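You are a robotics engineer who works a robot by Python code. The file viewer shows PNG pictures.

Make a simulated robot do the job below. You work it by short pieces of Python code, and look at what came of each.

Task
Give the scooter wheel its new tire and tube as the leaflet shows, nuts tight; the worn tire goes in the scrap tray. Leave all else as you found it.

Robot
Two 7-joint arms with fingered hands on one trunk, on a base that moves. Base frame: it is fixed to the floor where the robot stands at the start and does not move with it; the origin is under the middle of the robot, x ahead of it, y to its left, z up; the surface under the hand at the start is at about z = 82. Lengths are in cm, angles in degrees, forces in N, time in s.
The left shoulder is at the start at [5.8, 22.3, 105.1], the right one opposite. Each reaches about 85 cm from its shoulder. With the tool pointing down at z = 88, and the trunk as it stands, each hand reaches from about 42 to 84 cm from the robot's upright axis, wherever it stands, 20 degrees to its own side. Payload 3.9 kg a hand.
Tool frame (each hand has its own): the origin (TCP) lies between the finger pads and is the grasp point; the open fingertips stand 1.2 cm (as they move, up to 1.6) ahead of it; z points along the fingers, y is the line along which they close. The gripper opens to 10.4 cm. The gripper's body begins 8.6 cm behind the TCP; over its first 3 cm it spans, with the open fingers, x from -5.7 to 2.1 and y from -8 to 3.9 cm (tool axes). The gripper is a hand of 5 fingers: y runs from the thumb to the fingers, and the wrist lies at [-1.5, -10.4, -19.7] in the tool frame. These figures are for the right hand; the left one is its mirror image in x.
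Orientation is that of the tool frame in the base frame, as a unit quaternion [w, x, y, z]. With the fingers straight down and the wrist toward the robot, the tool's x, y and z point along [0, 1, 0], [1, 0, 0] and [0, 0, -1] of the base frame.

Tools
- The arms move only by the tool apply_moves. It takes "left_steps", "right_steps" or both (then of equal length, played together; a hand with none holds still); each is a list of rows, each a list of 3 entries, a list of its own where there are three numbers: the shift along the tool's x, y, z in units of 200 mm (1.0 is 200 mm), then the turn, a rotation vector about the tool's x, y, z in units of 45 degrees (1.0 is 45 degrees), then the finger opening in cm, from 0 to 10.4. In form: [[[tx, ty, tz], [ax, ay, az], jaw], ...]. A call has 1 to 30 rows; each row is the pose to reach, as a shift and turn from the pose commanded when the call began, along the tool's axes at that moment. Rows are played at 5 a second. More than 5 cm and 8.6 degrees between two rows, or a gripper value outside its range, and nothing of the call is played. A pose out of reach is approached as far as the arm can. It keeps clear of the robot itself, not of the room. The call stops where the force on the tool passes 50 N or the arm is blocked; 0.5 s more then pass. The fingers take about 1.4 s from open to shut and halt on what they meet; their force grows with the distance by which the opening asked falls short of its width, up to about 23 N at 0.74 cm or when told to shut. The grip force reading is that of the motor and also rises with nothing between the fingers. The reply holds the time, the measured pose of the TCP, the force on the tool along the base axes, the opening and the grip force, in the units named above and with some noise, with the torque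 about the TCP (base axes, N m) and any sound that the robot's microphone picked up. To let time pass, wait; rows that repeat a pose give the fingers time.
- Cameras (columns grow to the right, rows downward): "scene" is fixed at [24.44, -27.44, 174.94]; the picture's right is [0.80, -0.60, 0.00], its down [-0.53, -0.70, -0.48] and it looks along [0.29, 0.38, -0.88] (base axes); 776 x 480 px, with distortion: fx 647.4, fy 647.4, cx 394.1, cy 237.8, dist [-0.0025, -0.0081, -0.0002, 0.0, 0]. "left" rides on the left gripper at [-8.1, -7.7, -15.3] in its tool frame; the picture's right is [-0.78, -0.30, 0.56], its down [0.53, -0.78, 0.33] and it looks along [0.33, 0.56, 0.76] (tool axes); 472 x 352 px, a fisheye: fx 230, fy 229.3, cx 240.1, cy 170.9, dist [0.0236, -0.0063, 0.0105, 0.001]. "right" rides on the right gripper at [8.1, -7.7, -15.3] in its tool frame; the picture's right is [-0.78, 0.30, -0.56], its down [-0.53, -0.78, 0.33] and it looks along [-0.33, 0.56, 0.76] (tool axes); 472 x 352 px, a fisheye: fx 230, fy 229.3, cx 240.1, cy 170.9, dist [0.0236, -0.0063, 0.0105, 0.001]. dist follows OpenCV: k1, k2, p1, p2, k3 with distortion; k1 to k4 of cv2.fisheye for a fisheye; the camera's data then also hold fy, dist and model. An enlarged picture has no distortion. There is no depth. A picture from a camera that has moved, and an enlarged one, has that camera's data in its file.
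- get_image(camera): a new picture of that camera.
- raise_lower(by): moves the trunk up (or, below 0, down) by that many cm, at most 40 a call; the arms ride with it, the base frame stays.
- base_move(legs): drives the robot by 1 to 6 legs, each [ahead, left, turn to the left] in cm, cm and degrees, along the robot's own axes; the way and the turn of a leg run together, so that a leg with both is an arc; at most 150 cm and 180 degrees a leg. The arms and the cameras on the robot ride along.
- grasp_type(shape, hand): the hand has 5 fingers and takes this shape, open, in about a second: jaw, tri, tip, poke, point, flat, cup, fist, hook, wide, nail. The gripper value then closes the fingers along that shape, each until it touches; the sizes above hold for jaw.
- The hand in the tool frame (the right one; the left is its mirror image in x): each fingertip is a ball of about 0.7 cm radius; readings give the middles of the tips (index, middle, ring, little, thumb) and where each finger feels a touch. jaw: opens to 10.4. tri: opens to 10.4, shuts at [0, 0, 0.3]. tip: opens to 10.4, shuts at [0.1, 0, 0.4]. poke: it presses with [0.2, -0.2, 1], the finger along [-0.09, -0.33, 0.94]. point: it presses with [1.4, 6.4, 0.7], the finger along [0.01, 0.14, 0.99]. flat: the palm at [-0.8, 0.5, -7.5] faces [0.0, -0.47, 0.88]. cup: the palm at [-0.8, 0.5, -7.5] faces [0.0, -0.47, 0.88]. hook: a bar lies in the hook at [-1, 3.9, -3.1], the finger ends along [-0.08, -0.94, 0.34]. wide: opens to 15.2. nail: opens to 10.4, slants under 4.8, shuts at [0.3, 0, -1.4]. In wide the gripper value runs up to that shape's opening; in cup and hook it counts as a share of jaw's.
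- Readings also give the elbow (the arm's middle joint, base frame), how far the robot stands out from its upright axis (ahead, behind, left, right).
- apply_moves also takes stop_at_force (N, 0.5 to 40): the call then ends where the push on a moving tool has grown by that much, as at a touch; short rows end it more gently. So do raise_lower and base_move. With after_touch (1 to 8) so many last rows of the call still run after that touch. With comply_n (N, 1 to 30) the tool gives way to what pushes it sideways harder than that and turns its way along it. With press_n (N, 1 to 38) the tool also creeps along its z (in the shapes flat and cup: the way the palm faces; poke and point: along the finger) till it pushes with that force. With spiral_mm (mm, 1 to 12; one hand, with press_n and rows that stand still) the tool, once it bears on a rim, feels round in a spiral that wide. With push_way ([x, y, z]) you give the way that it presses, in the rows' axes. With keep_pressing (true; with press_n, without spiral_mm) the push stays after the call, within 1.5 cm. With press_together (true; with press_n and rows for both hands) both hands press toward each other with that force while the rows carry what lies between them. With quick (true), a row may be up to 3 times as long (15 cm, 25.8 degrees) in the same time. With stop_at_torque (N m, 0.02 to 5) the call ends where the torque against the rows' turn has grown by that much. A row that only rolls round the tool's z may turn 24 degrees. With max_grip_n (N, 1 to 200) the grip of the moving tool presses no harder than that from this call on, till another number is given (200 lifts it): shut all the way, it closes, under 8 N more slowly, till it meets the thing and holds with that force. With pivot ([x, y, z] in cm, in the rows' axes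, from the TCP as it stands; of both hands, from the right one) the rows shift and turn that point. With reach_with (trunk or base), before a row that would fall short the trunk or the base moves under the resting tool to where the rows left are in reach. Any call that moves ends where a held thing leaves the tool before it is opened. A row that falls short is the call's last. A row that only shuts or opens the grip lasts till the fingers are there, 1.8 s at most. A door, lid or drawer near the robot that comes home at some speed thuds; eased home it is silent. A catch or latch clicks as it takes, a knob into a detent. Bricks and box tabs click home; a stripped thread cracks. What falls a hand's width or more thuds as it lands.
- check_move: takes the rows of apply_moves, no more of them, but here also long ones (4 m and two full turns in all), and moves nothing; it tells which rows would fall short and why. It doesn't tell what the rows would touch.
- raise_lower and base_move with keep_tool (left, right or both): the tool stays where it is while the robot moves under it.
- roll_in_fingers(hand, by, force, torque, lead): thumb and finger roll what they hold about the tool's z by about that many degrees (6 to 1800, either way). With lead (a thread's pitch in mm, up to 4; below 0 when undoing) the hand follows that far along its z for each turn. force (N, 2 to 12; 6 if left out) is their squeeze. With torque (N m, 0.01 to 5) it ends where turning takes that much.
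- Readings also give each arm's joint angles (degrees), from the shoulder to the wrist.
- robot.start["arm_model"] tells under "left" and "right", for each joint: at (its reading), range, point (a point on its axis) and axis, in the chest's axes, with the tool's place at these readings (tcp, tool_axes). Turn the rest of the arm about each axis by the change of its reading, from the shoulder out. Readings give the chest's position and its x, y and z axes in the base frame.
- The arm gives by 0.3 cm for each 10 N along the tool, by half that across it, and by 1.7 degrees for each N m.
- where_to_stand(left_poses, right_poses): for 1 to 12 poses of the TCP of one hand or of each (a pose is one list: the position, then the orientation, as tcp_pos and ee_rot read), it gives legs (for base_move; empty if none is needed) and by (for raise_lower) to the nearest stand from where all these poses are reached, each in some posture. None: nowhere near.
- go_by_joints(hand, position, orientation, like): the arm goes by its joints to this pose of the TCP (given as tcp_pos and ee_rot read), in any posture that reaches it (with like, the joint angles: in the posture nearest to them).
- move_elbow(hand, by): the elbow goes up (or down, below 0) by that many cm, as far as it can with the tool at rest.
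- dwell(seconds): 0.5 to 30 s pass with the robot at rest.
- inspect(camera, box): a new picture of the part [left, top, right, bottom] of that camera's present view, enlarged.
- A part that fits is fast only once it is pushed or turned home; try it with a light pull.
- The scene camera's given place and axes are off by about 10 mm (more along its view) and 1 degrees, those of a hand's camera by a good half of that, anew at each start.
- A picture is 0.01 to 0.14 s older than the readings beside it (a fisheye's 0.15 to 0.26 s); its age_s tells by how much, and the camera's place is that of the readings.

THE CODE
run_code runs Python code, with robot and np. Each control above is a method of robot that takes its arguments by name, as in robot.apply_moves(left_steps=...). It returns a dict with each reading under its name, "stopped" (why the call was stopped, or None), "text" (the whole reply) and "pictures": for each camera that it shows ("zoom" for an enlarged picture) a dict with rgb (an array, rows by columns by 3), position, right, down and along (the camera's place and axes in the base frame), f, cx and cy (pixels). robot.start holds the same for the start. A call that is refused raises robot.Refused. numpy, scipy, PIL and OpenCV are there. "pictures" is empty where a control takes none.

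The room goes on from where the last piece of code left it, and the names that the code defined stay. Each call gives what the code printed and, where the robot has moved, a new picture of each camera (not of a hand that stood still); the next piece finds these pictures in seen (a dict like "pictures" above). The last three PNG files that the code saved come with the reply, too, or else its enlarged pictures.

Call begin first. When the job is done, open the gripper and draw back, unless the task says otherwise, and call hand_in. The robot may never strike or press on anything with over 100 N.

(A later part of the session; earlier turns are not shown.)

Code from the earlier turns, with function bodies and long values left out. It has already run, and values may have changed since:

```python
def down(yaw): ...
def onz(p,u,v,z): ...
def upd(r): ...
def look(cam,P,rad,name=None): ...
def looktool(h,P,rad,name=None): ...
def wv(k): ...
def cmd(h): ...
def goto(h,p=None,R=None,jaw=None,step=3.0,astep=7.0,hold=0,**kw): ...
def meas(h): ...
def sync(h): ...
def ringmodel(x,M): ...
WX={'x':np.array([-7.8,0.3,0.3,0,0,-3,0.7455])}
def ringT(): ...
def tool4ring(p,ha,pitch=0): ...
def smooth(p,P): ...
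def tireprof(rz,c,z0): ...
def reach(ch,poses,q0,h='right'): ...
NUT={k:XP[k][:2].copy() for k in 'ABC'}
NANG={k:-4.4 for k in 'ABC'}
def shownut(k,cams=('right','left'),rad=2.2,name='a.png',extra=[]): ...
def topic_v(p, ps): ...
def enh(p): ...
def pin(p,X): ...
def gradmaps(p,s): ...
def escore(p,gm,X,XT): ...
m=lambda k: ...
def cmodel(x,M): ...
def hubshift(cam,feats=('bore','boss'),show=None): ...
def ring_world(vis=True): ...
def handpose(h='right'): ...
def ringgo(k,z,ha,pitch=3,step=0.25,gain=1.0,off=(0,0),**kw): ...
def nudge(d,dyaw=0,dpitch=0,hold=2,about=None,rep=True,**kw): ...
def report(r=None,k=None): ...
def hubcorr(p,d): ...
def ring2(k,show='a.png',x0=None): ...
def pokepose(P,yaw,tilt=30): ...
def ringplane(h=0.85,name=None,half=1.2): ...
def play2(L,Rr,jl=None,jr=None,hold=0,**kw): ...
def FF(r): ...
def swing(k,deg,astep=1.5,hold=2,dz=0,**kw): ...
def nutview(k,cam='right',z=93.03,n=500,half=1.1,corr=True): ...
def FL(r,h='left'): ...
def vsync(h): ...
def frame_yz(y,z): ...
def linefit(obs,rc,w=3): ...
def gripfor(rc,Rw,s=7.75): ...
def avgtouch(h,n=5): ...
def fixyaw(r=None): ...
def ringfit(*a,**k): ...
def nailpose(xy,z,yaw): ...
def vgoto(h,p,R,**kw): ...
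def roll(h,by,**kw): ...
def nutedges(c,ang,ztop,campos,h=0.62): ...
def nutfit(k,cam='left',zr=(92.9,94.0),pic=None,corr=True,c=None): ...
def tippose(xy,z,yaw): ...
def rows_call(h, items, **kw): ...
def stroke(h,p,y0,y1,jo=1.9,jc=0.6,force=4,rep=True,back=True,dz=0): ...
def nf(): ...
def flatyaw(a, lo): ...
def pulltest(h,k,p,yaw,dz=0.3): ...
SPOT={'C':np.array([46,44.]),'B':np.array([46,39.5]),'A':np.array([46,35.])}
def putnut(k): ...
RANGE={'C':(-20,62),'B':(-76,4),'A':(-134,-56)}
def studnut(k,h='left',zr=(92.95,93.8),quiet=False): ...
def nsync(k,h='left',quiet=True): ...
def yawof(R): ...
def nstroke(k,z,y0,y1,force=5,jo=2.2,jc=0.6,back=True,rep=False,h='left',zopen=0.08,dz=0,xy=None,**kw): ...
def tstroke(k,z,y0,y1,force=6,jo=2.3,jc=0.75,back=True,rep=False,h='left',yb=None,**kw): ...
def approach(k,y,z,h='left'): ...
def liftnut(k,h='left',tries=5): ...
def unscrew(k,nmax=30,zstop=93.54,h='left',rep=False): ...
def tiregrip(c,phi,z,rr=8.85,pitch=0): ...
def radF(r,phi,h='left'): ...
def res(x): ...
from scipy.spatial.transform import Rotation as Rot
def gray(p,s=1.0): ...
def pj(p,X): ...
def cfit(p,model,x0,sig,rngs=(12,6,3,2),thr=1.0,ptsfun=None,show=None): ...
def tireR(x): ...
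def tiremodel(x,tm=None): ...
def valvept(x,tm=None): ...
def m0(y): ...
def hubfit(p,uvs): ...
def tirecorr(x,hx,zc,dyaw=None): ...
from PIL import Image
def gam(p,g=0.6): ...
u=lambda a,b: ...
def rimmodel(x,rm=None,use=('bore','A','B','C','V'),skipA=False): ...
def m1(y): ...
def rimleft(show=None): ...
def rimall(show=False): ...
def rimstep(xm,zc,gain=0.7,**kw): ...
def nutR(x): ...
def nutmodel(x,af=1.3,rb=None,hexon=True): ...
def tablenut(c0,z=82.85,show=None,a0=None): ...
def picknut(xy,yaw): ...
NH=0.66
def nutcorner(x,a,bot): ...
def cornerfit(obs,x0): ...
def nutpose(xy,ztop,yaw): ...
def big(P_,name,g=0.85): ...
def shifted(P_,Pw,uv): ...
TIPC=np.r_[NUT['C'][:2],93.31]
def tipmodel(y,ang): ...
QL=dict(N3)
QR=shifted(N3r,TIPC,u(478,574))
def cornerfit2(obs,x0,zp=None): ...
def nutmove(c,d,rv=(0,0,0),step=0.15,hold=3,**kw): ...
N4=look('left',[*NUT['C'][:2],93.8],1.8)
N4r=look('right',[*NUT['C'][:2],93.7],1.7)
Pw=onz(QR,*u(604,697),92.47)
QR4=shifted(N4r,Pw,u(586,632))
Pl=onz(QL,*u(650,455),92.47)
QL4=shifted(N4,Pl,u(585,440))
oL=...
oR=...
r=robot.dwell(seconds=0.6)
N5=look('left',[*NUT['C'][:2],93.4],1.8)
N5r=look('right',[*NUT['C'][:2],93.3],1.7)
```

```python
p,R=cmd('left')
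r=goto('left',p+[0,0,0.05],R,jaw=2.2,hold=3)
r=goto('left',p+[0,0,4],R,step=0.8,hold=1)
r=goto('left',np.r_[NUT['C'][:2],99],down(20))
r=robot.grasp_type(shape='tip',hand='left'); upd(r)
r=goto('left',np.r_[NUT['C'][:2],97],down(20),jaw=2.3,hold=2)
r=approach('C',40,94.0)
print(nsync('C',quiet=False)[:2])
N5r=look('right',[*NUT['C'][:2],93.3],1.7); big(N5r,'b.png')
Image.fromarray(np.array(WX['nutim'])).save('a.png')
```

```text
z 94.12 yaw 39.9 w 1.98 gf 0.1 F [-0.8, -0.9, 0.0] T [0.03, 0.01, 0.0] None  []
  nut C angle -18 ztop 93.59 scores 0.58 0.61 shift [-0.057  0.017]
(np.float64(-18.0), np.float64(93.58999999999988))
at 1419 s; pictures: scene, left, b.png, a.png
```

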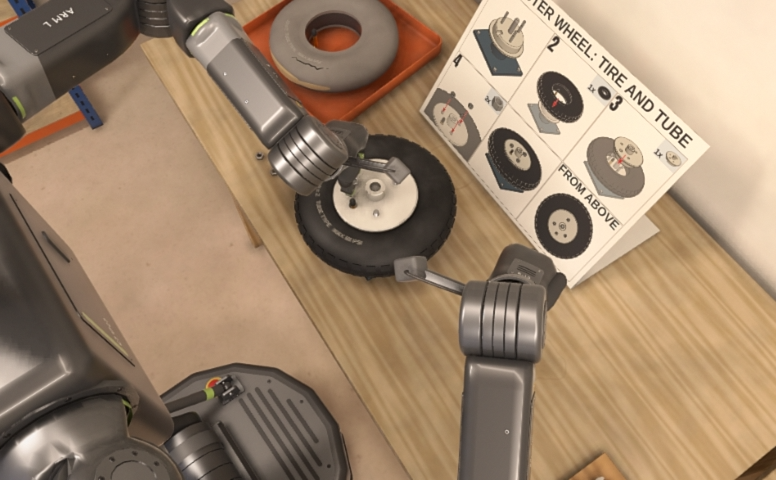

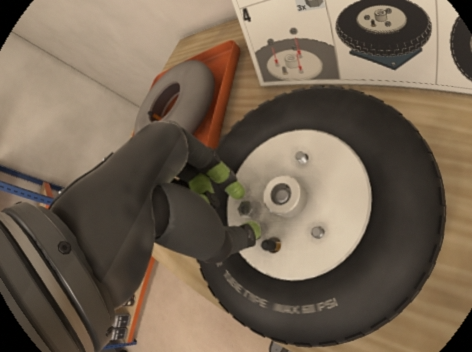

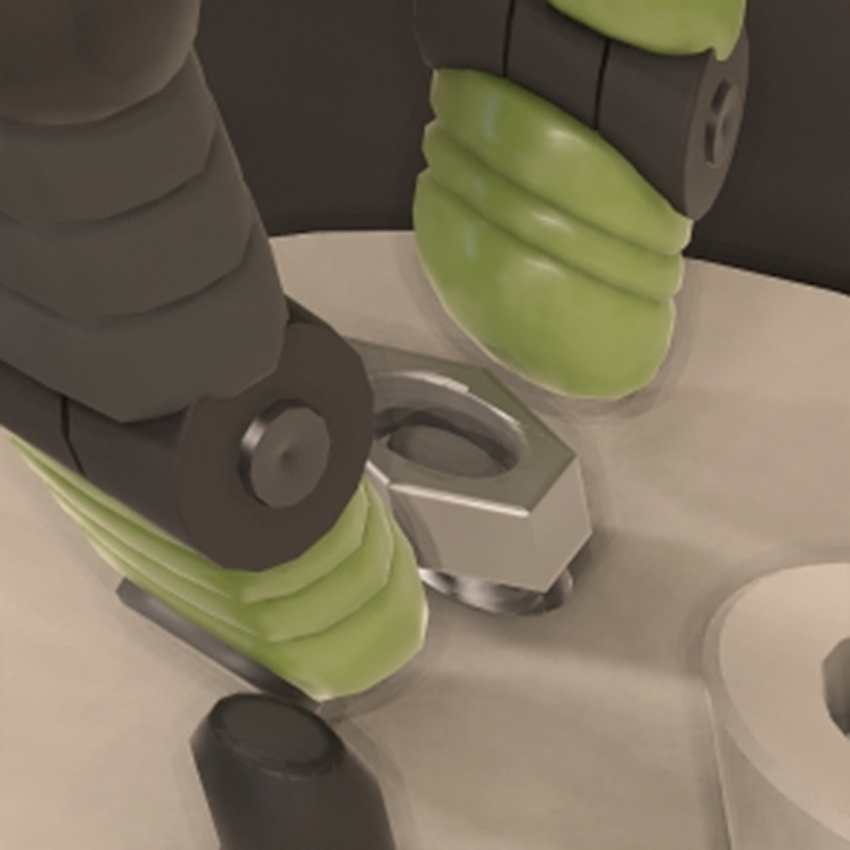

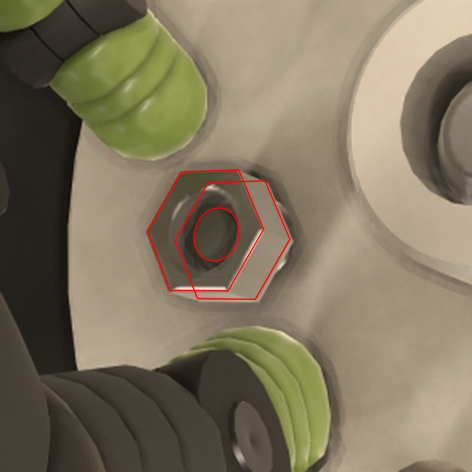

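```python
print([flatyaw(a,2) for a in (-18,0,25)])
def screw(k,n,h='left',force=5,rep=False,zoff=0):
    lo,hi=RANGE[k]; out=[]
    for i in range(n):
        a,zt=nsync(k,h)[:2]
        y0=flatyaw(a,hi-60); y1=max(y0-60,lo); z=(93.66 if zt>93.4 else 93.55)+zoff
        r=tstroke(k,z,y0,y1,force=force,h=h,rep=rep,yb=y1+60)
        out.append((a,round(zt,2),y0,y1))
        print('%s a %.0f zt %.2f  %.0f->%.0f'%(k,a,zt,y0,y1), (r['stopped'] if isinstance(r,dict) else ''))
        if isinstance(r,dict) and r['stopped']: break
    a,zt=nsync(k,h)[:2]; print('now a %.0f zt %.2f'%(a,zt)); return out
o=screw('C',5,rep=True)
N5r=look('right',[*NUT['C'][:2],93.3],1.7); big(N5r,'b.png')
Image.fromarray(np.array(WX['nutim'])).save('a.png')
```

```text
[12, 30, 55]
Traceback (most recent call last):
  File "code162", line 12, in <module>
    o=screw('C',5,rep=True)
  File "code162", line 7, in screw
    r=tstroke(k,z,y0,y1,force=force,h=h,rep=rep,yb=y1+60)
  File "code97", line 7, in tstroke
    r=rows_call(h,it,max_grip_n=force,**kw)
  File "code87", line 32, in rows_call
    p0,Ra=cmd(h); r=upd(getattr(robot,'apply_moves')(**{h+'_steps':[rel(p0,Ra,p,R,j) for p,R,j in items]},**kw))
                        ~~~~~~~~~~~~~~~~~~~~~~~~~~~~^^^^^^^^^^^^^^^^^^^^^^^^^^^^^^^^^^^^^^^^^^^^^^^^^^^^^^^^^^^
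Refused: row 1 steps farther than a row can; nothing moved
at 1419 s; pictures: scene, 2137_zoom.png
```

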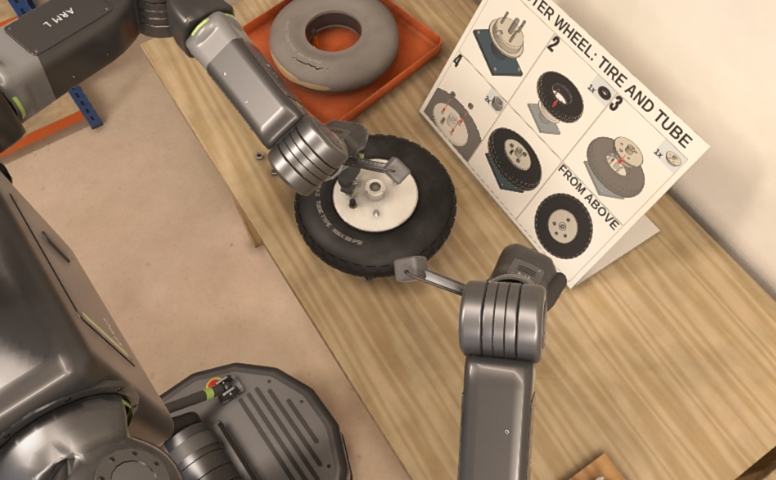

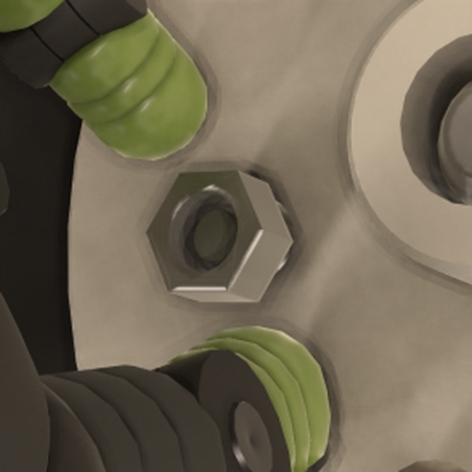

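```python
def cwstroke(k,z,y0,y1,force=5,h='left',jo=2.3,jc=0.75,da=15,torque=None):
    P_=np.r_[NUT[k][:2],z]
    r=goto(h,P_,down(y0),jaw=jo,step=0.3,astep=8,hold=1)
    n=max(1,int(np.ceil(abs(y1-y0)/da)))
    it=[(P_,down(y0),jc)]*2+[(P_,down(y0+(y1-y0)*(i+1)/n),jc) for i in range(n)]+[(P_,down(y1),jc)]*2
    r=rows_call(h,it,max_grip_n=force)
    info=(r[h+'_gripper_width'],r[h+'_gripper_force'],r[h+'_wrist_force'],r[h+'_wrist_torque'][2],r.get(h+'_touch'),r['stopped'],[l for l in r['text'].split('\n') if 'sound' in l or 'hear' in l])
    if r['stopped']: return r,info
    it=[(P_,down(y1),jo)]*2+[(P_,down(y1+15*(i+1)),jo) for i in range(4)]+[(P_,down(y1+60),jo)]
    r=rows_call(h,it)
    return r,info
def screw(k,n,h='left',force=5,rep=False,zoff=0,zstop=0):
    lo,hi=RANGE[k]; out=[]
    for i in range(n):
        a,zt=nsync(k,h)[:2]
        if zt<=zstop: break
        y0=flatyaw(a,hi-60); y1=max(y0-60,lo); z=(93.66 if zt>93.4 else 93.55)+zoff
        r,info=cwstroke(k,z,y0,y1,force=force,h=h)
        out.append((a,round(zt,2),y0,y1))
        print('%s a %.0f zt %.2f  %.0f->%.0f'%(k,a,zt,y0,y1), info if rep else (info[0],info[3],info[5],info[6]))
        if r['stopped']: break
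    a,zt=nsync(k,h)[:2]; print('now a %.0f zt %.2f'%(a,zt)); return out
o=screw('C',5,rep=True)
N5r=look('right',[*NUT['C'][:2],93.3],1.7); big(N5r,'b.png')
Image.fromarray(np.array(WX['nutim'])).save('a.png')
```

```text
C a -18 zt 93.59  12->-20 (0.53, 1.0, [0.1, 0.8, 2.2], 0.01, [[-0.3, 0.9, 1.01], None, None, None, [-0.01, -0.55, 0.31]], None, [])
C a 18 zt 93.49  48->-12 (0.68, 0.9, [0.9, 0.4, 0.6], 0.01, [[-0.23, 0.75, 0.53], None, None, None, None], None, [])
C a 24 zt 93.59  54->-6 (1.26, 5.2, [1.0, 1.1, 0.1], 0.03, [[-0.08, 0.71, 0.32], None, None, None, [0.09, -0.59, 0.3]], None, [])
C a 27 zt 93.57  57->-3 (1.14, 4.2, [3.6, 1.6, 1.0], 0.03, [[-0.07, 0.64, 0.42], None, None, None, [0.02, -0.66, 0.2]], None, [])
C a -27 zt 93.53  3->-20 (0.59, 0.9, [0.9, -0.7, 0.9], -0.02, [[-0.21, 0.86, 0.74], None, None, None, [-0.01, -0.58, 0.28]], None, [])
now a 15 zt 93.55
at 1451 s; pictures: scene, left, b.png, a.png
```

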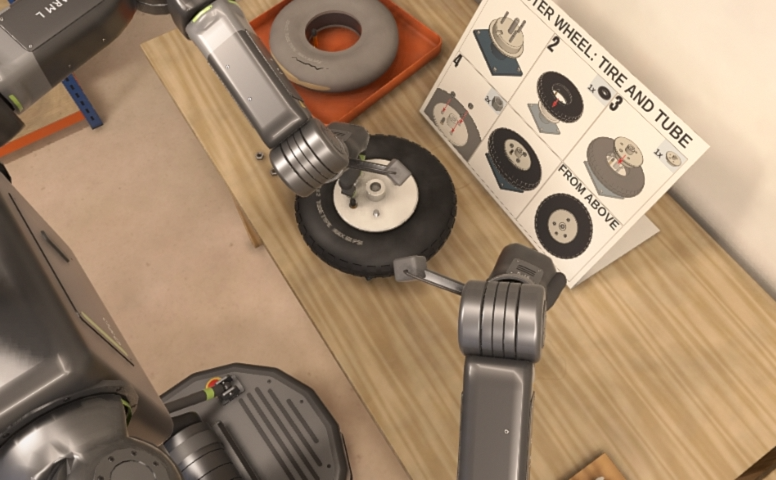

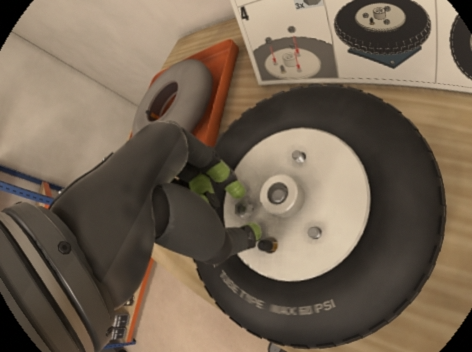

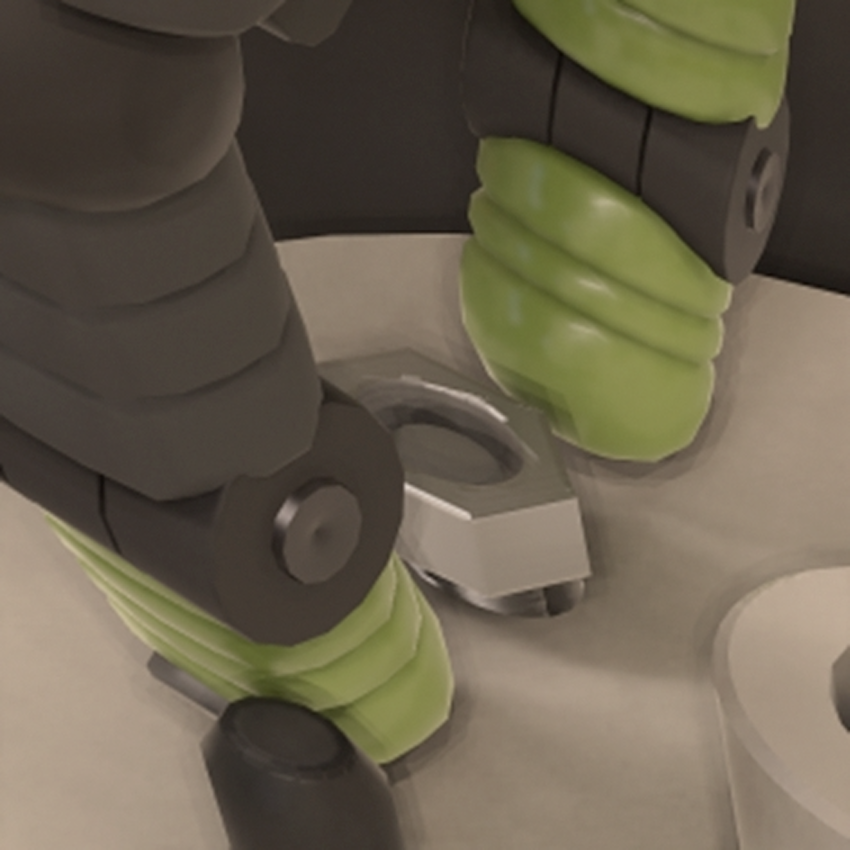

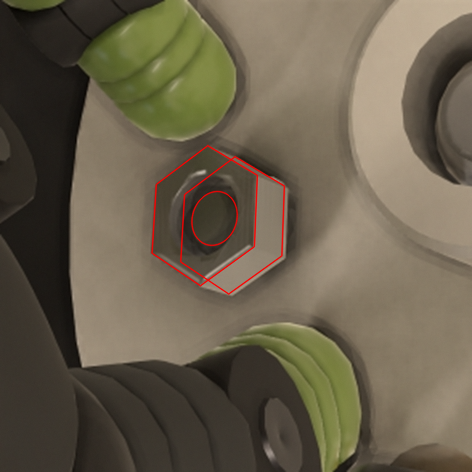

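```python
RANGE['C']=(-10,60)
o=screw('C',7,rep=True)
N5r=look('right',[*NUT['C'][:2],93.3],1.7); big(N5r,'b.png')
Image.fromarray(np.array(WX['nutim'])).save('a.png')
```

```text
C a 15 zt 93.55  45->-10 (0.9, 4.8, [0.8, 1.1, 0.2], 0.02, [[-0.2, 0.92, 0.55], None, None, None, [0.03, -0.6, 0.37]], None, [])
C a 24 zt 93.53  54->-6 (1.16, 4.9, [-0.7, 1.9, -1.0], -0.01, [[-0.12, 0.6, 0.39], None, None, None, [-0.01, -0.66, 0.22]], None, [])
C a -30 zt 93.51  0->-10 (1.19, 4.9, [-0.1, 0.1, -0.8], 0.02, [[-0.06, 0.84, 0.44], None, None, None, [0.02, -0.58, 0.31]], None, [])
C a 27 zt 93.51  57->-3 (1.28, 5.4, [-1.2, 0.9, 0.2], -0.02, [[-0.11, 0.71, 0.21], None, None, None, [-0.09, -0.74, 0.35]], None, [])
C a -30 zt 93.47  0->-10 (1.06, 4.5, [-0.5, 1.1, 0.5], 0.01, [[-0.23, 0.61, 0.41], None, None, None, [0.06, -0.73, 0.35]], None, [])
C a 24 zt 93.47  54->-6 (1.01, 5.2, [-0.1, 1.1, 1.3], 0.02, [[-0.15, 0.64, 0.5], None, None, None, [0.03, -0.67, 0.31]], None, [])
C a 27 zt 93.43  57->-3 (0.9, 3.9, [-0.1, 1.1, 0.0], 0.04, [[-0.16, 0.8, 0.56], None, None, None, [0.02, -0.69, 0.27]], None, [])
now a -30 zt 93.47
at 1494 s; pictures: scene, left, b.png, a.png
```

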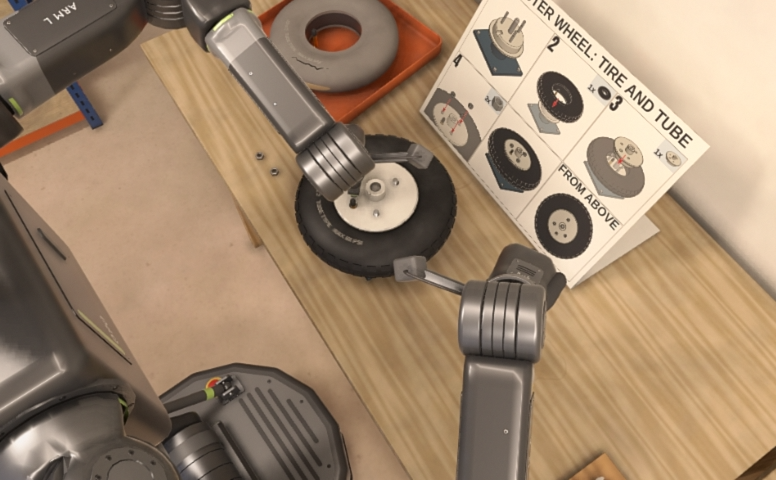

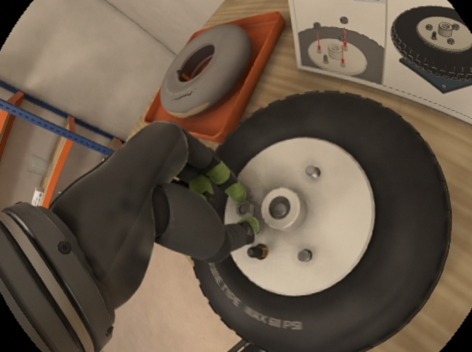

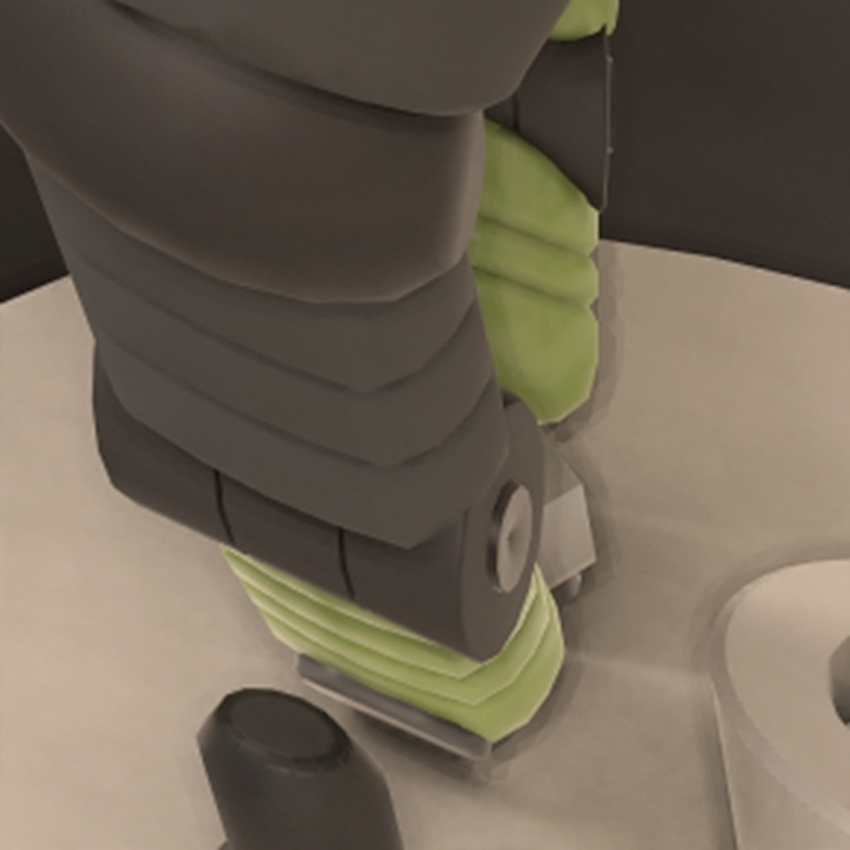

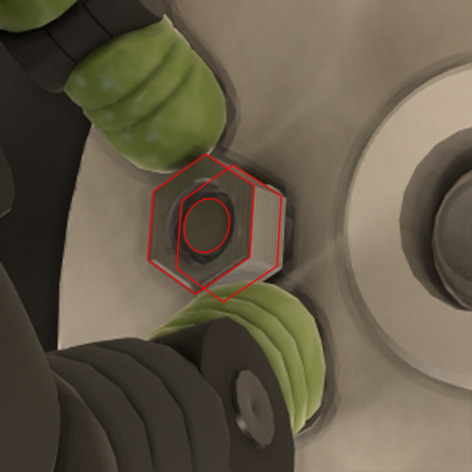

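```python
def screw(k,n,h='left',force=5,rep=False,zoff=0,zstop=0,span=64):
    lo,hi=RANGE[k]; out=[]
    for i in range(n):
        a,zt=nsync(k,h)[:2]
        if zt<=zstop: break
        y0=flatyaw(a,hi-54); y1=max(y0-span,lo); z=(93.66 if zt>93.4 else 93.56)+zoff
        r,info=cwstroke(k,z,min(y0,hi),y1,force=force,h=h)
        out.append((a,round(zt,2),y0,y1))
        print('%s a %.0f zt %.2f  %.0f->%.0f'%(k,a,zt,y0,y1), info if rep else (info[0],info[2],info[3],info[5],info[6]))
        if r['stopped']: break
    a,zt=nsync(k,h)[:2]; print('now a %.0f zt %.2f'%(a,zt)); return out
o=screw('C',13,zstop=93.22)
Image.fromarray(np.array(WX['nutim'])).save('a.png')
```

```text
C a -30 zt 93.43  60->-4 (1.22, [-1.2, 0.7, 0.8], -0.01, None, [])
C a -30 zt 93.41  60->-4 (1.19, [1.0, -0.7, 1.1], 0.02, None, [])
C a -24 zt 93.39  6->-10 (1.34, [0.1, 0.7, 3.3], 0.02, None, [])
C a -30 zt 93.41  60->-4 (0.7, [3.5, 0.9, 2.4], 0.01, None, [])
C a -27 zt 93.37  63->-1 (1.13, [-0.3, 1.8, 5.7], 0.04, None, [])
C a -27 zt 93.33  63->-1 (1.45, [-1.3, 1.0, 4.3], 0.02, None, [])
C a -18 zt 93.35  12->-10 (1.78, [-0.7, 0.6, 5.3], 0.04, None, [])
C a 24 zt 93.35  54->-10 (1.31, [-0.6, -2.8, 4.1], 0.02, None, [])
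C a -3 zt 93.33  27->-10 (0.71, [0.0, 3.8, 7.3], 0.1, None, [])
C a 27 zt 93.31  57->-7 (1.2, [1.3, 1.8, 6.7], 0.03, None, [])
C a -30 zt 93.23  60->-4 (1.51, [-1.1, 2.7, 8.6], 0.05, None, [])
C a -27 zt 93.23  63->-1 (1.59, [-0.8, 0.0, 7.3], 0.04, None, [])
C a -24 zt 93.25  6->-10 (1.98, [-0.3, 4.3, 7.7], 0.09, None, [])
now a 27 zt 93.23
at 1575 s; pictures: scene, left, a.png
```

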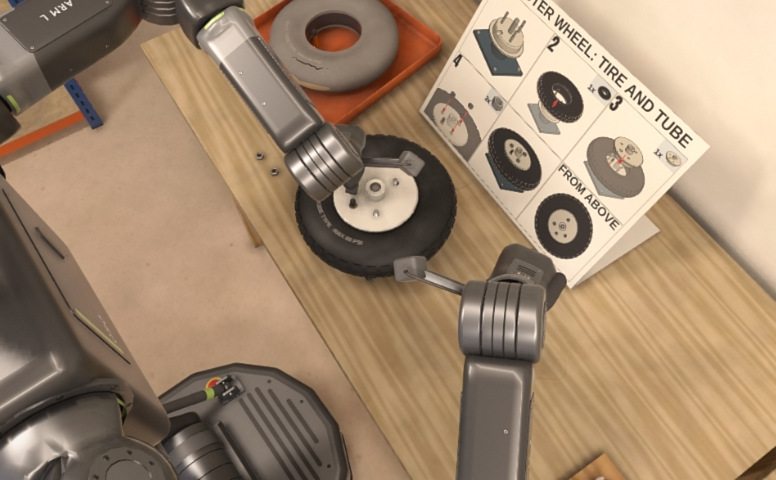

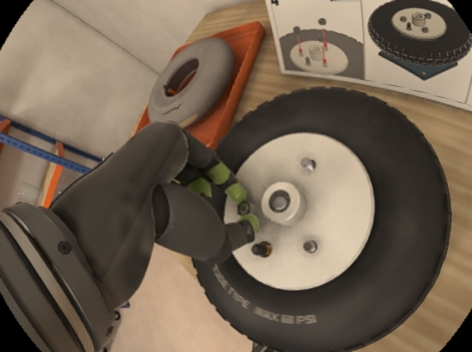

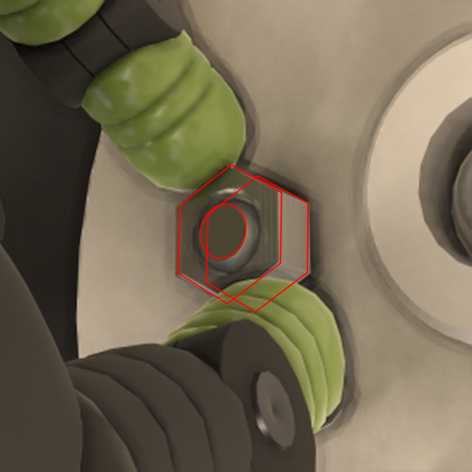

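```python
print(meas('left'),cmd('left'))
p,R=cmd('left'); r=goto('left',p+[0,0,0.4],down(40),hold=3); print(r['left_mean force'],r['left_tcp_pos'],cmd('left')[0])
print(nsync('C',quiet=False)[:2],cmd('left')[0],meas('left')[0])
Image.fromarray(np.array(WX['nutim'])).save('a.png')
N5r=look('right',[*NUT['C'][:2],93.3],1.7); big(N5r,'b.png')
```

```text
(array([51.977, 18.882, 93.479]), array([[-0.769,  0.639,  0.002],
       [ 0.639,  0.769, -0.002],
       [-0.003,  0.   , -1.   ]])) (array([52.014, 18.921, 93.528]), array([[-0.767,  0.641,  0.001],
       [ 0.641,  0.767, -0.001],
       [-0.001,  0.   , -1.   ]]))
[0.08, 0.05, 0.23] [51.88, 18.88, 93.68] [52.014 18.921 93.928]
  nut C angle -30 ztop 93.21 scores 0.61 0.63 shift [-0.095  0.083]
(np.float64(-30.0), np.float64(93.20999999999995)) [51.983 18.905 93.822] [51.878 18.937 93.662]
at 1576 s; pictures: scene, left, a.png, b.png
```

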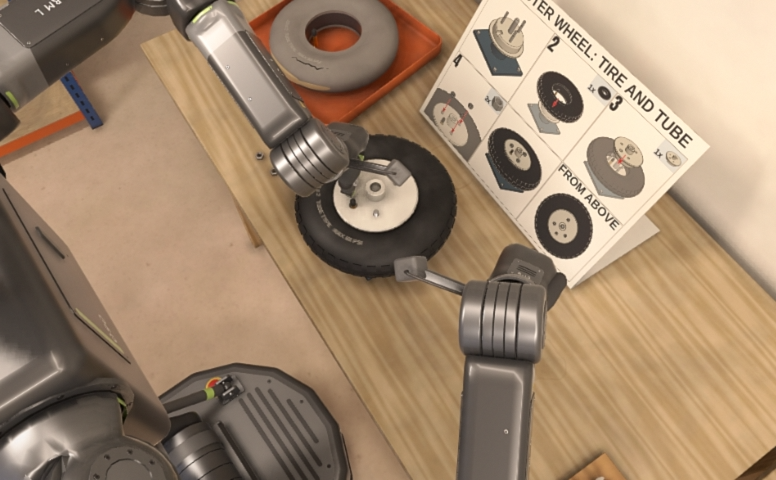

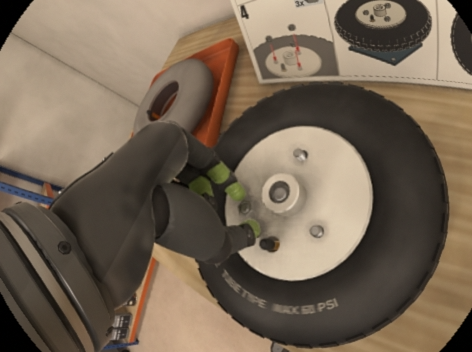

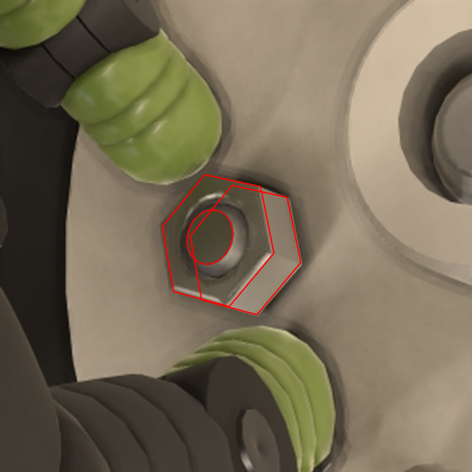

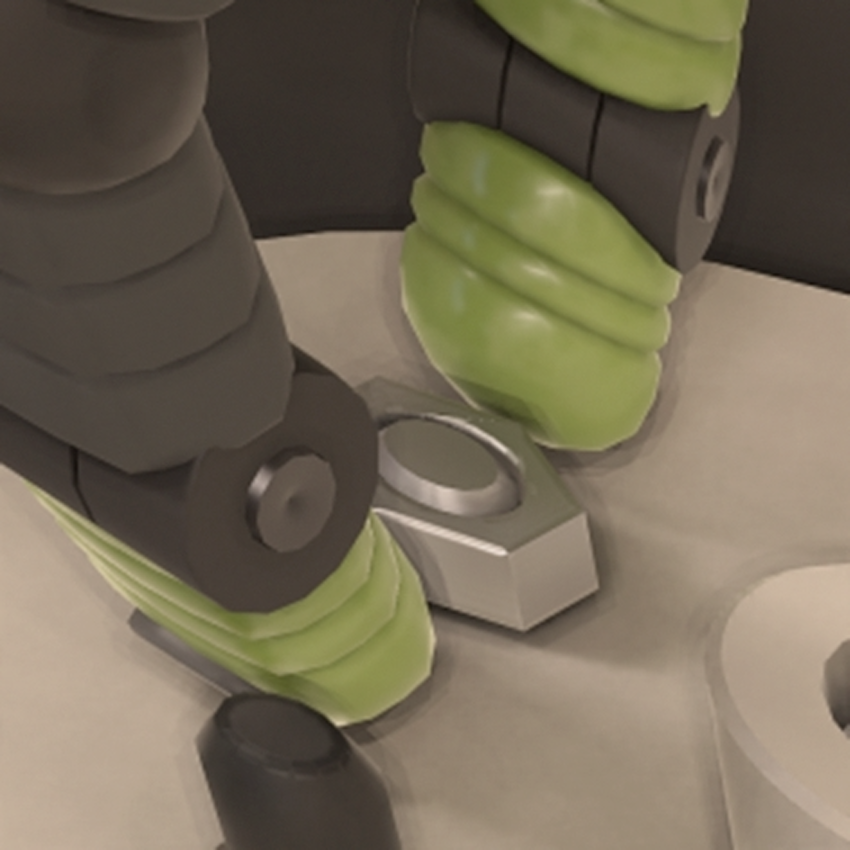

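```python
def seat(k,n,h='left',force=7,zoff=0.1,span=40,rep=False):
    lo,hi=RANGE[k]; a,zt=nsync(k,h)[:2]; miss=0
    for i in range(n):
        y0=flatyaw(a,hi-54); y1=max(y0-span,lo)
        if y0-y1<20: y0+=60; y1=y0-span-10
        ys=min(y0,hi)
        r,info=cwstroke2(k,93.56+zoff,ys,y1,force=force,h=h)
        a2,zt=nsync(k,h)[:2]
        turned=(a-a2+8)%60-8
        print('%s %.0f->%.0f nut turned %.0f (a %.0f) zt %.2f'%(k,y0,y1,turned,a2,zt), info if rep else (info[0],info[2],info[3],info[5],info[6]))
        a=a2
        miss=miss+1 if turned<8 else 0
        if r['stopped'] or miss>=2: break
    return a,zt
def cwstroke2(k,z,y0,y1,force=5,h='left',jo=2.3,jc=0.6,da=10):
    P_=np.r_[NUT[k][:2],z]
    r=goto(h,P_,down(y0),jaw=jo,step=0.3,astep=8,hold=1)
    n=max(1,int(np.ceil(abs(y1-y0)/da)))
    it=[(P_,down(y0),jc)]*2+[(P_,down(y0+(y1-y0)*(i+1)/n),jc) for i in range(n)]+[(P_,down(y1),jc)]*2
    r=rows_call(h,it,max_grip_n=force)
    info=(r[h+'_gripper_width'],r[h+'_gripper_force'],r[h+'_wrist_force'],r[h+'_wrist_torque'][2],r.get(h+'_touch'),r['stopped'],[l for l in r['text'].split('\n') if 'sound' in l or 'hear' in l])
    if r['stopped']: return r,info
    r=rows_call(h,[(P_,down(y1),jo)]*2)
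    r=goto(h,P_,down(np.mean(RANGE[k])),jaw=jo,astep=8,hold=2)
    return r,info
print(seat('C',8,rep=True))
Image.fromarray(np.array(WX['nutim'])).save('a.png')
```

```text
C 60->20 nut turned 33 (a -3) zt 93.25 (1.3, 7.4, [-1.1, 0.7, 3.2], 0.02, [[-0.2, 0.89, 0.62], None, None, None, [-0.03, -0.66, 0.39]], None, [])
C 27->-10 nut turned 30 (a 27) zt 93.21 (1.06, 7.0, [0.1, -0.1, 8.2], -0.03, [[-0.06, 0.61, 0.82], None, None, None, [0.09, -0.48, 0.77]], None, [])
C 57->17 nut turned 36 (a -9) zt 93.19 (0.96, 6.5, [1.7, 0.9, 3.3], 0.04, [[-0.24, 0.69, 0.59], None, None, None, [-0.01, -0.65, 0.53]], None, [])
C 21->-10 nut turned 27 (a 24) zt 93.17 (0.81, 5.4, [3.4, -0.7, 6.9], -0.01, [[0.06, 0.44, 0.76], None, None, None, [-0.15, -0.3, 0.63]], None, [])
C 54->14 nut turned 21 (a 3) zt 93.17 (0.82, 6.9, [0.9, 0.2, 5.2], -0.01, [[-0.23, 0.73, 0.78], None, None, None, [-0.03, -0.66, 0.79]], None, [])
C 33->-7 nut turned 39 (a 24) zt 93.19 (0.74, 3.8, [1.6, -0.3, 3.6], 0.0, [[-0.15, 0.63, 0.61], None, None, None, [-0.06, -0.65, 0.67]], None, [])
C 54->14 nut turned 24 (a 0) zt 93.19 (0.98, 8.0, [1.9, 0.2, 6.0], 0.02, [[-0.17, 0.58, 0.8], None, None, None, [0.05, -0.71, 0.85]], None, [])
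C 30->-10 nut turned 33 (a 27) zt 93.15 (0.98, 5.2, [2.1, 2.6, 4.4], 0.06, [[-0.15, 0.88, 0.78], None, None, None, [0.05, -0.57, 0.57]], None, [])
(np.float64(27.0), np.float64(93.14999999999996))
at 1631 s; pictures: scene, left, a.png
```

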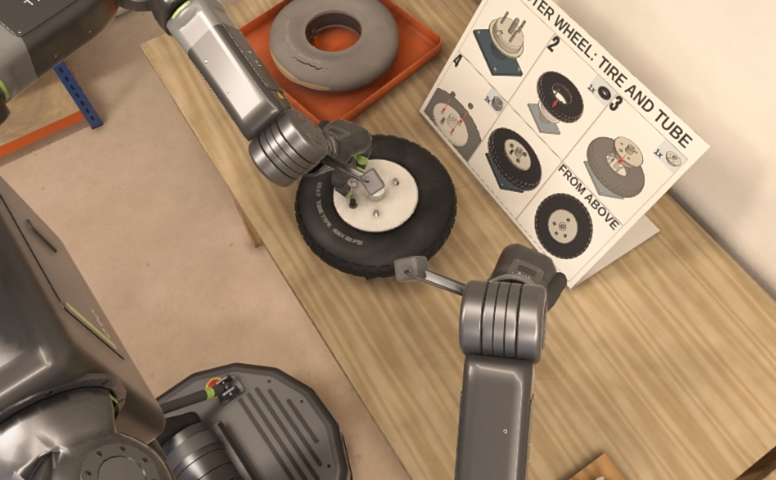

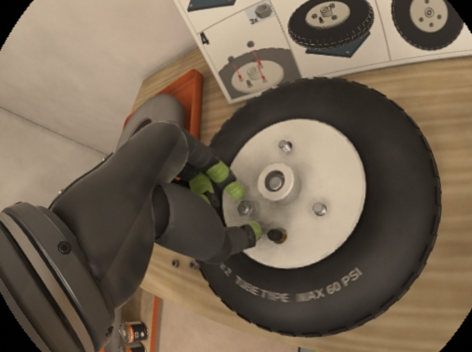

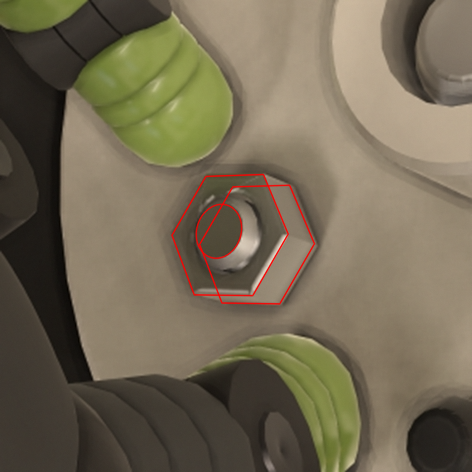

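```python
print(seat('C',8,force=6,zoff=0.03,rep=True))
Image.fromarray(np.array(WX['nutim'])).save('a.png')
N5r=look('right',[*NUT['C'][:2],93.3],1.7); big(N5r,'b.png')
```

```text
C 57->17 nut turned 39 (a -12) zt 93.17 (0.92, 5.1, [1.6, -0.3, 2.4], 0.0, [[-0.08, 0.66, 0.62], None, None, None, [-0.02, -0.6, 0.63]], None, [])
C 18->-10 nut turned 21 (a 27) zt 93.19 (1.1, 5.0, [0.5, 0.6, 5.6], 0.02, [[-0.08, 0.7, 0.64], None, None, None, [0.03, -0.64, 0.64]], None, [])
C 57->17 nut turned 36 (a -9) zt 93.15 (0.74, 4.9, [1.5, 0.6, 5.0], 0.05, [[-0.21, 0.79, 0.75], None, None, None, [0.05, -0.69, 0.67]], None, [])
C 21->-10 nut turned 21 (a -30) zt 93.17 (0.77, 5.4, [2.9, 1.4, 5.0], 0.0, [[-0.21, 0.58, 0.79], None, None, None, [0.22, -0.77, 0.71]], None, [])
C 60->20 nut turned 33 (a -3) zt 93.17 (1.05, 4.6, [1.0, 0.9, 5.6], -0.02, [[-0.16, 0.8, 0.61], None, None, None, [-0.03, -0.79, 0.6]], None, [])
C 27->-10 nut turned 24 (a -27) zt 93.17 (0.97, 5.3, [2.6, 0.1, 6.0], 0.05, [[-0.18, 0.68, 0.75], None, None, None, [0.08, -0.64, 0.69]], None, [])
C 63->23 nut turned 0 (a -27) zt 93.13 (1.02, 5.8, [0.7, -0.2, 4.9], -0.01, [[0.0, 0.68, 0.65], None, None, None, [0.0, -0.64, 0.59]], None, [])
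C 63->23 nut turned 0 (a -27) zt 93.15 (0.8, 4.9, [0.9, 3.7, 7.2], 0.04, [[-0.16, 0.8, 0.71], None, None, None, [-0.15, -0.68, 0.53]], None, [])
(np.float64(-27.0), np.float64(93.14999999999996))
at 1686 s; pictures: scene, a.png, b.png
```

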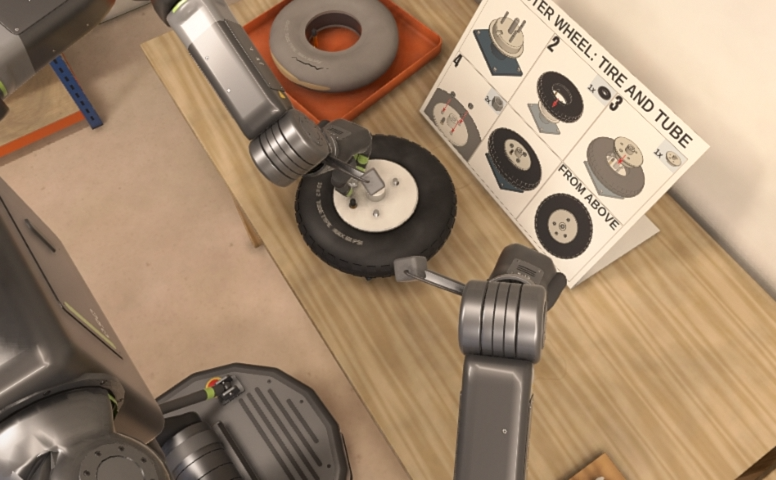

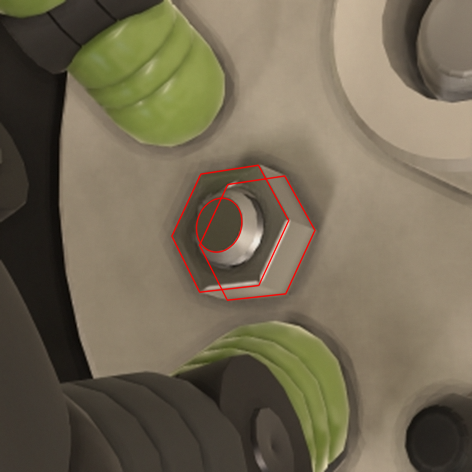

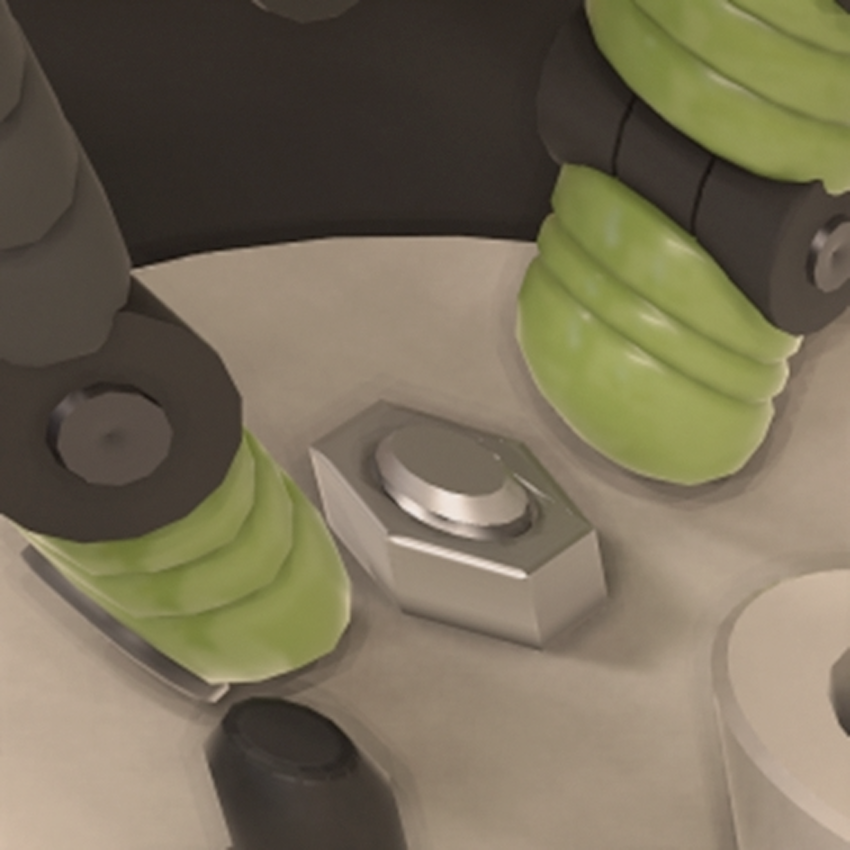

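```python
print(NANG); NANG2={'C':-27}
p,R=cmd('left')
r=goto('left',p+[0,0,5],R,step=1)
r=goto('left',np.array([46,39.5,97.]),down(-25),step=2.5)
r=robot.grasp_type(shape='nail',hand='left'); upd(r); sync('left')
r=goto('left',*nailpose(SPOT['B'],85.2,-25),jaw=2.3,step=1.5,hold=3)
y=tablenut(SPOT['B'],show='a.png')
yw=flatyaw(y[2],-50); print(yw)
```

```text
{'A': -4.4, 'B': 24, 'C': -4.4}
table nut [45.678 39.347 29.3  ] e 0.21 55
-0.7003030942256885
at 1694 s; pictures: scene, left, a.png
```

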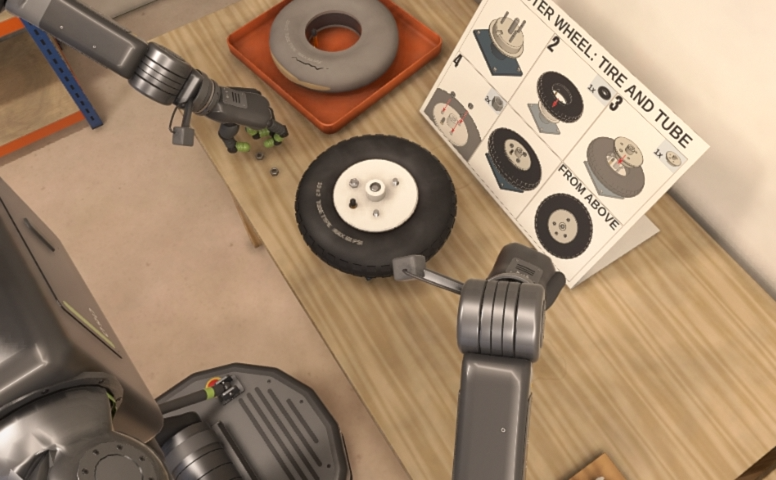

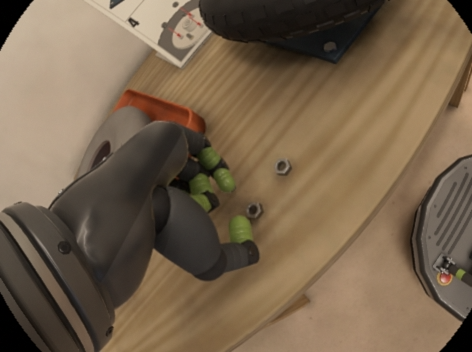

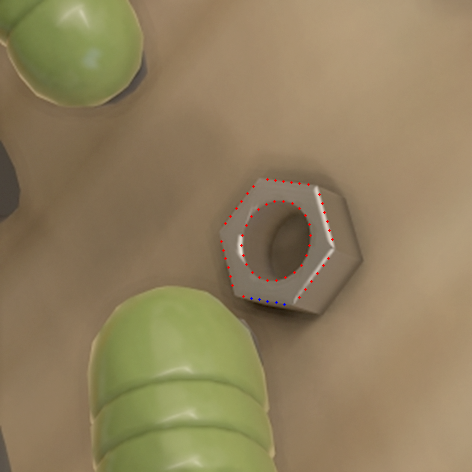

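```python
r=picknut(y[:2],yw)
N1=looktool('left',[-0.27,0,-1.0],1.4); big(N1,'b.png')
N1s=look('scene',meas('left')[0]+[0,-0.27,1],2.0,'c.png')
```

```text
table nut [45.669 39.363 28.364] e 0.34 53
cmd-meas [-0.022  0.111  0.11 ]
pressed [45.8, 39.55, 81.35] [-0.22, 0.4, 1.33] [[-0.59, 1.41, -0.71], None, None, None, [-0.18, -1.92, -0.66]]
shut [45.81, 39.56, 81.34] [0.61, 0.03, 3.17] 1.06 [[-0.38, 0.94, -1.0], None, None, None, [-0.24, -0.76, -1.33]] [[-0.34, 1.01, -1.36], [0.92, -0.4, -5.07], [2.45, -0.64, -5.87], [3.56, -0.72, -6.51], [-0.28, -1.34, -1.57]]
lifted [45.61, 39.59, 83.67] 0.9 4.4 [[-0.18, 0.49, -1.0], None, None, None, [-0.29, -0.75, -1.24]] [[-0.28, 1.1, -1.41], [0.8, -0.3, -5.73], [2.47, -0.63, -6.31], [3.65, -0.63, -6.89], [-0.27, -1.28, -1.54]]
at 1701 s; pictures: scene, left, a.png, b.png, c.png
```

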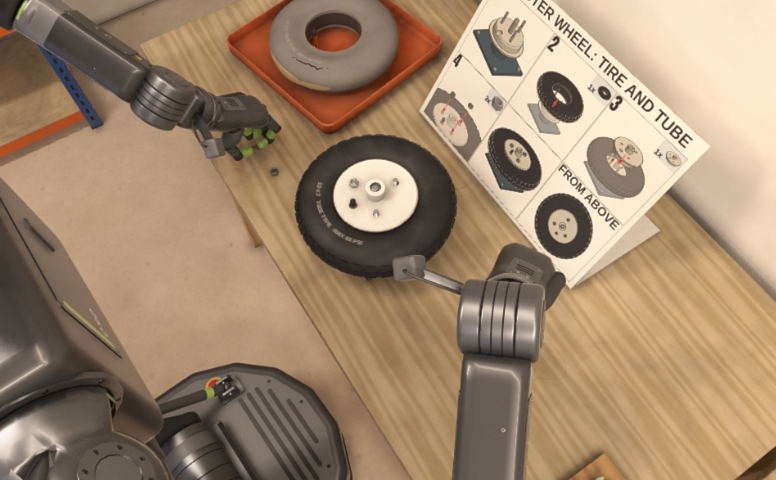

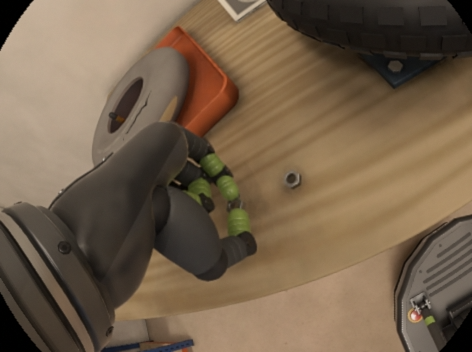

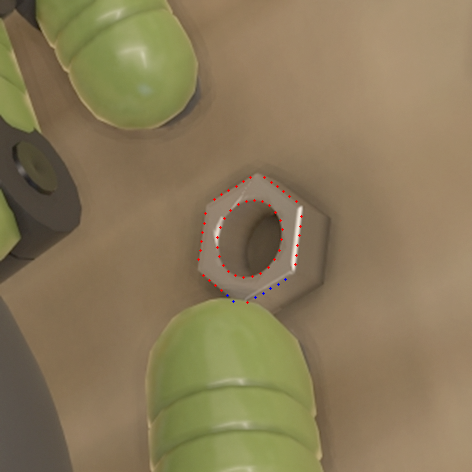

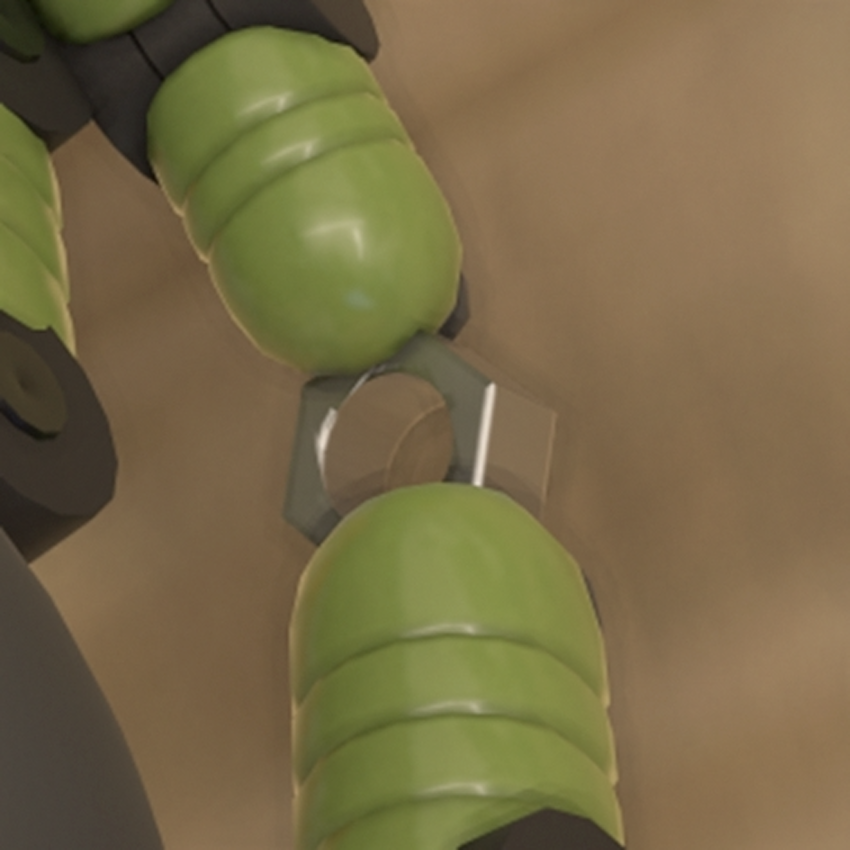

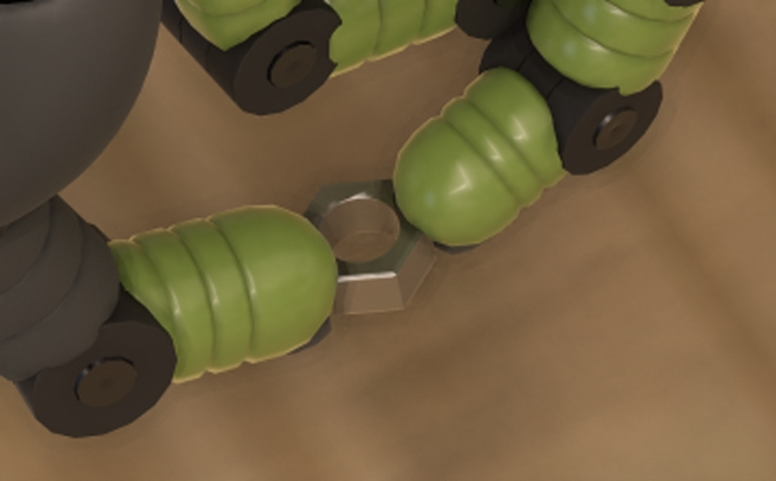

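```python
NIH=np.array([-0.27,-0.24,-1.28])
p,R=cmd('left')
r=goto('left',p+[0,0,13],down(-5),step=1.5)
r=goto('left',*nutpose(NUT['B'],98,-28),step=2)
r=goto('left',*nutpose(NUT['B'],95.4,-28),step=0.6,hold=3)
print(r['left_tcp_pos'],cmd('left')[0],r['left_gripper_width'],r['left_gripper_force'],r.get('left_touch'))
N3=look('left',[*NUT['B'][:2],94.3],1.8); big(N3,'a.png')
N3r=look('right',[*NUT['B'][:2],94.2],1.7); big(N3r,'b.png')
N3s=look('scene',[*NUT['B'][:2],94.2],2.2,'c.png')
```

```text
[52.04, 12.72, 93.84] [51.908 12.749 94.12 ] 0.93 5.0 [[-0.07, 0.43, -1.06], None, None, None, [-0.22, -0.81, -1.28]]
at 1709 s; pictures: scene, left, a.png, b.png, c.png
```

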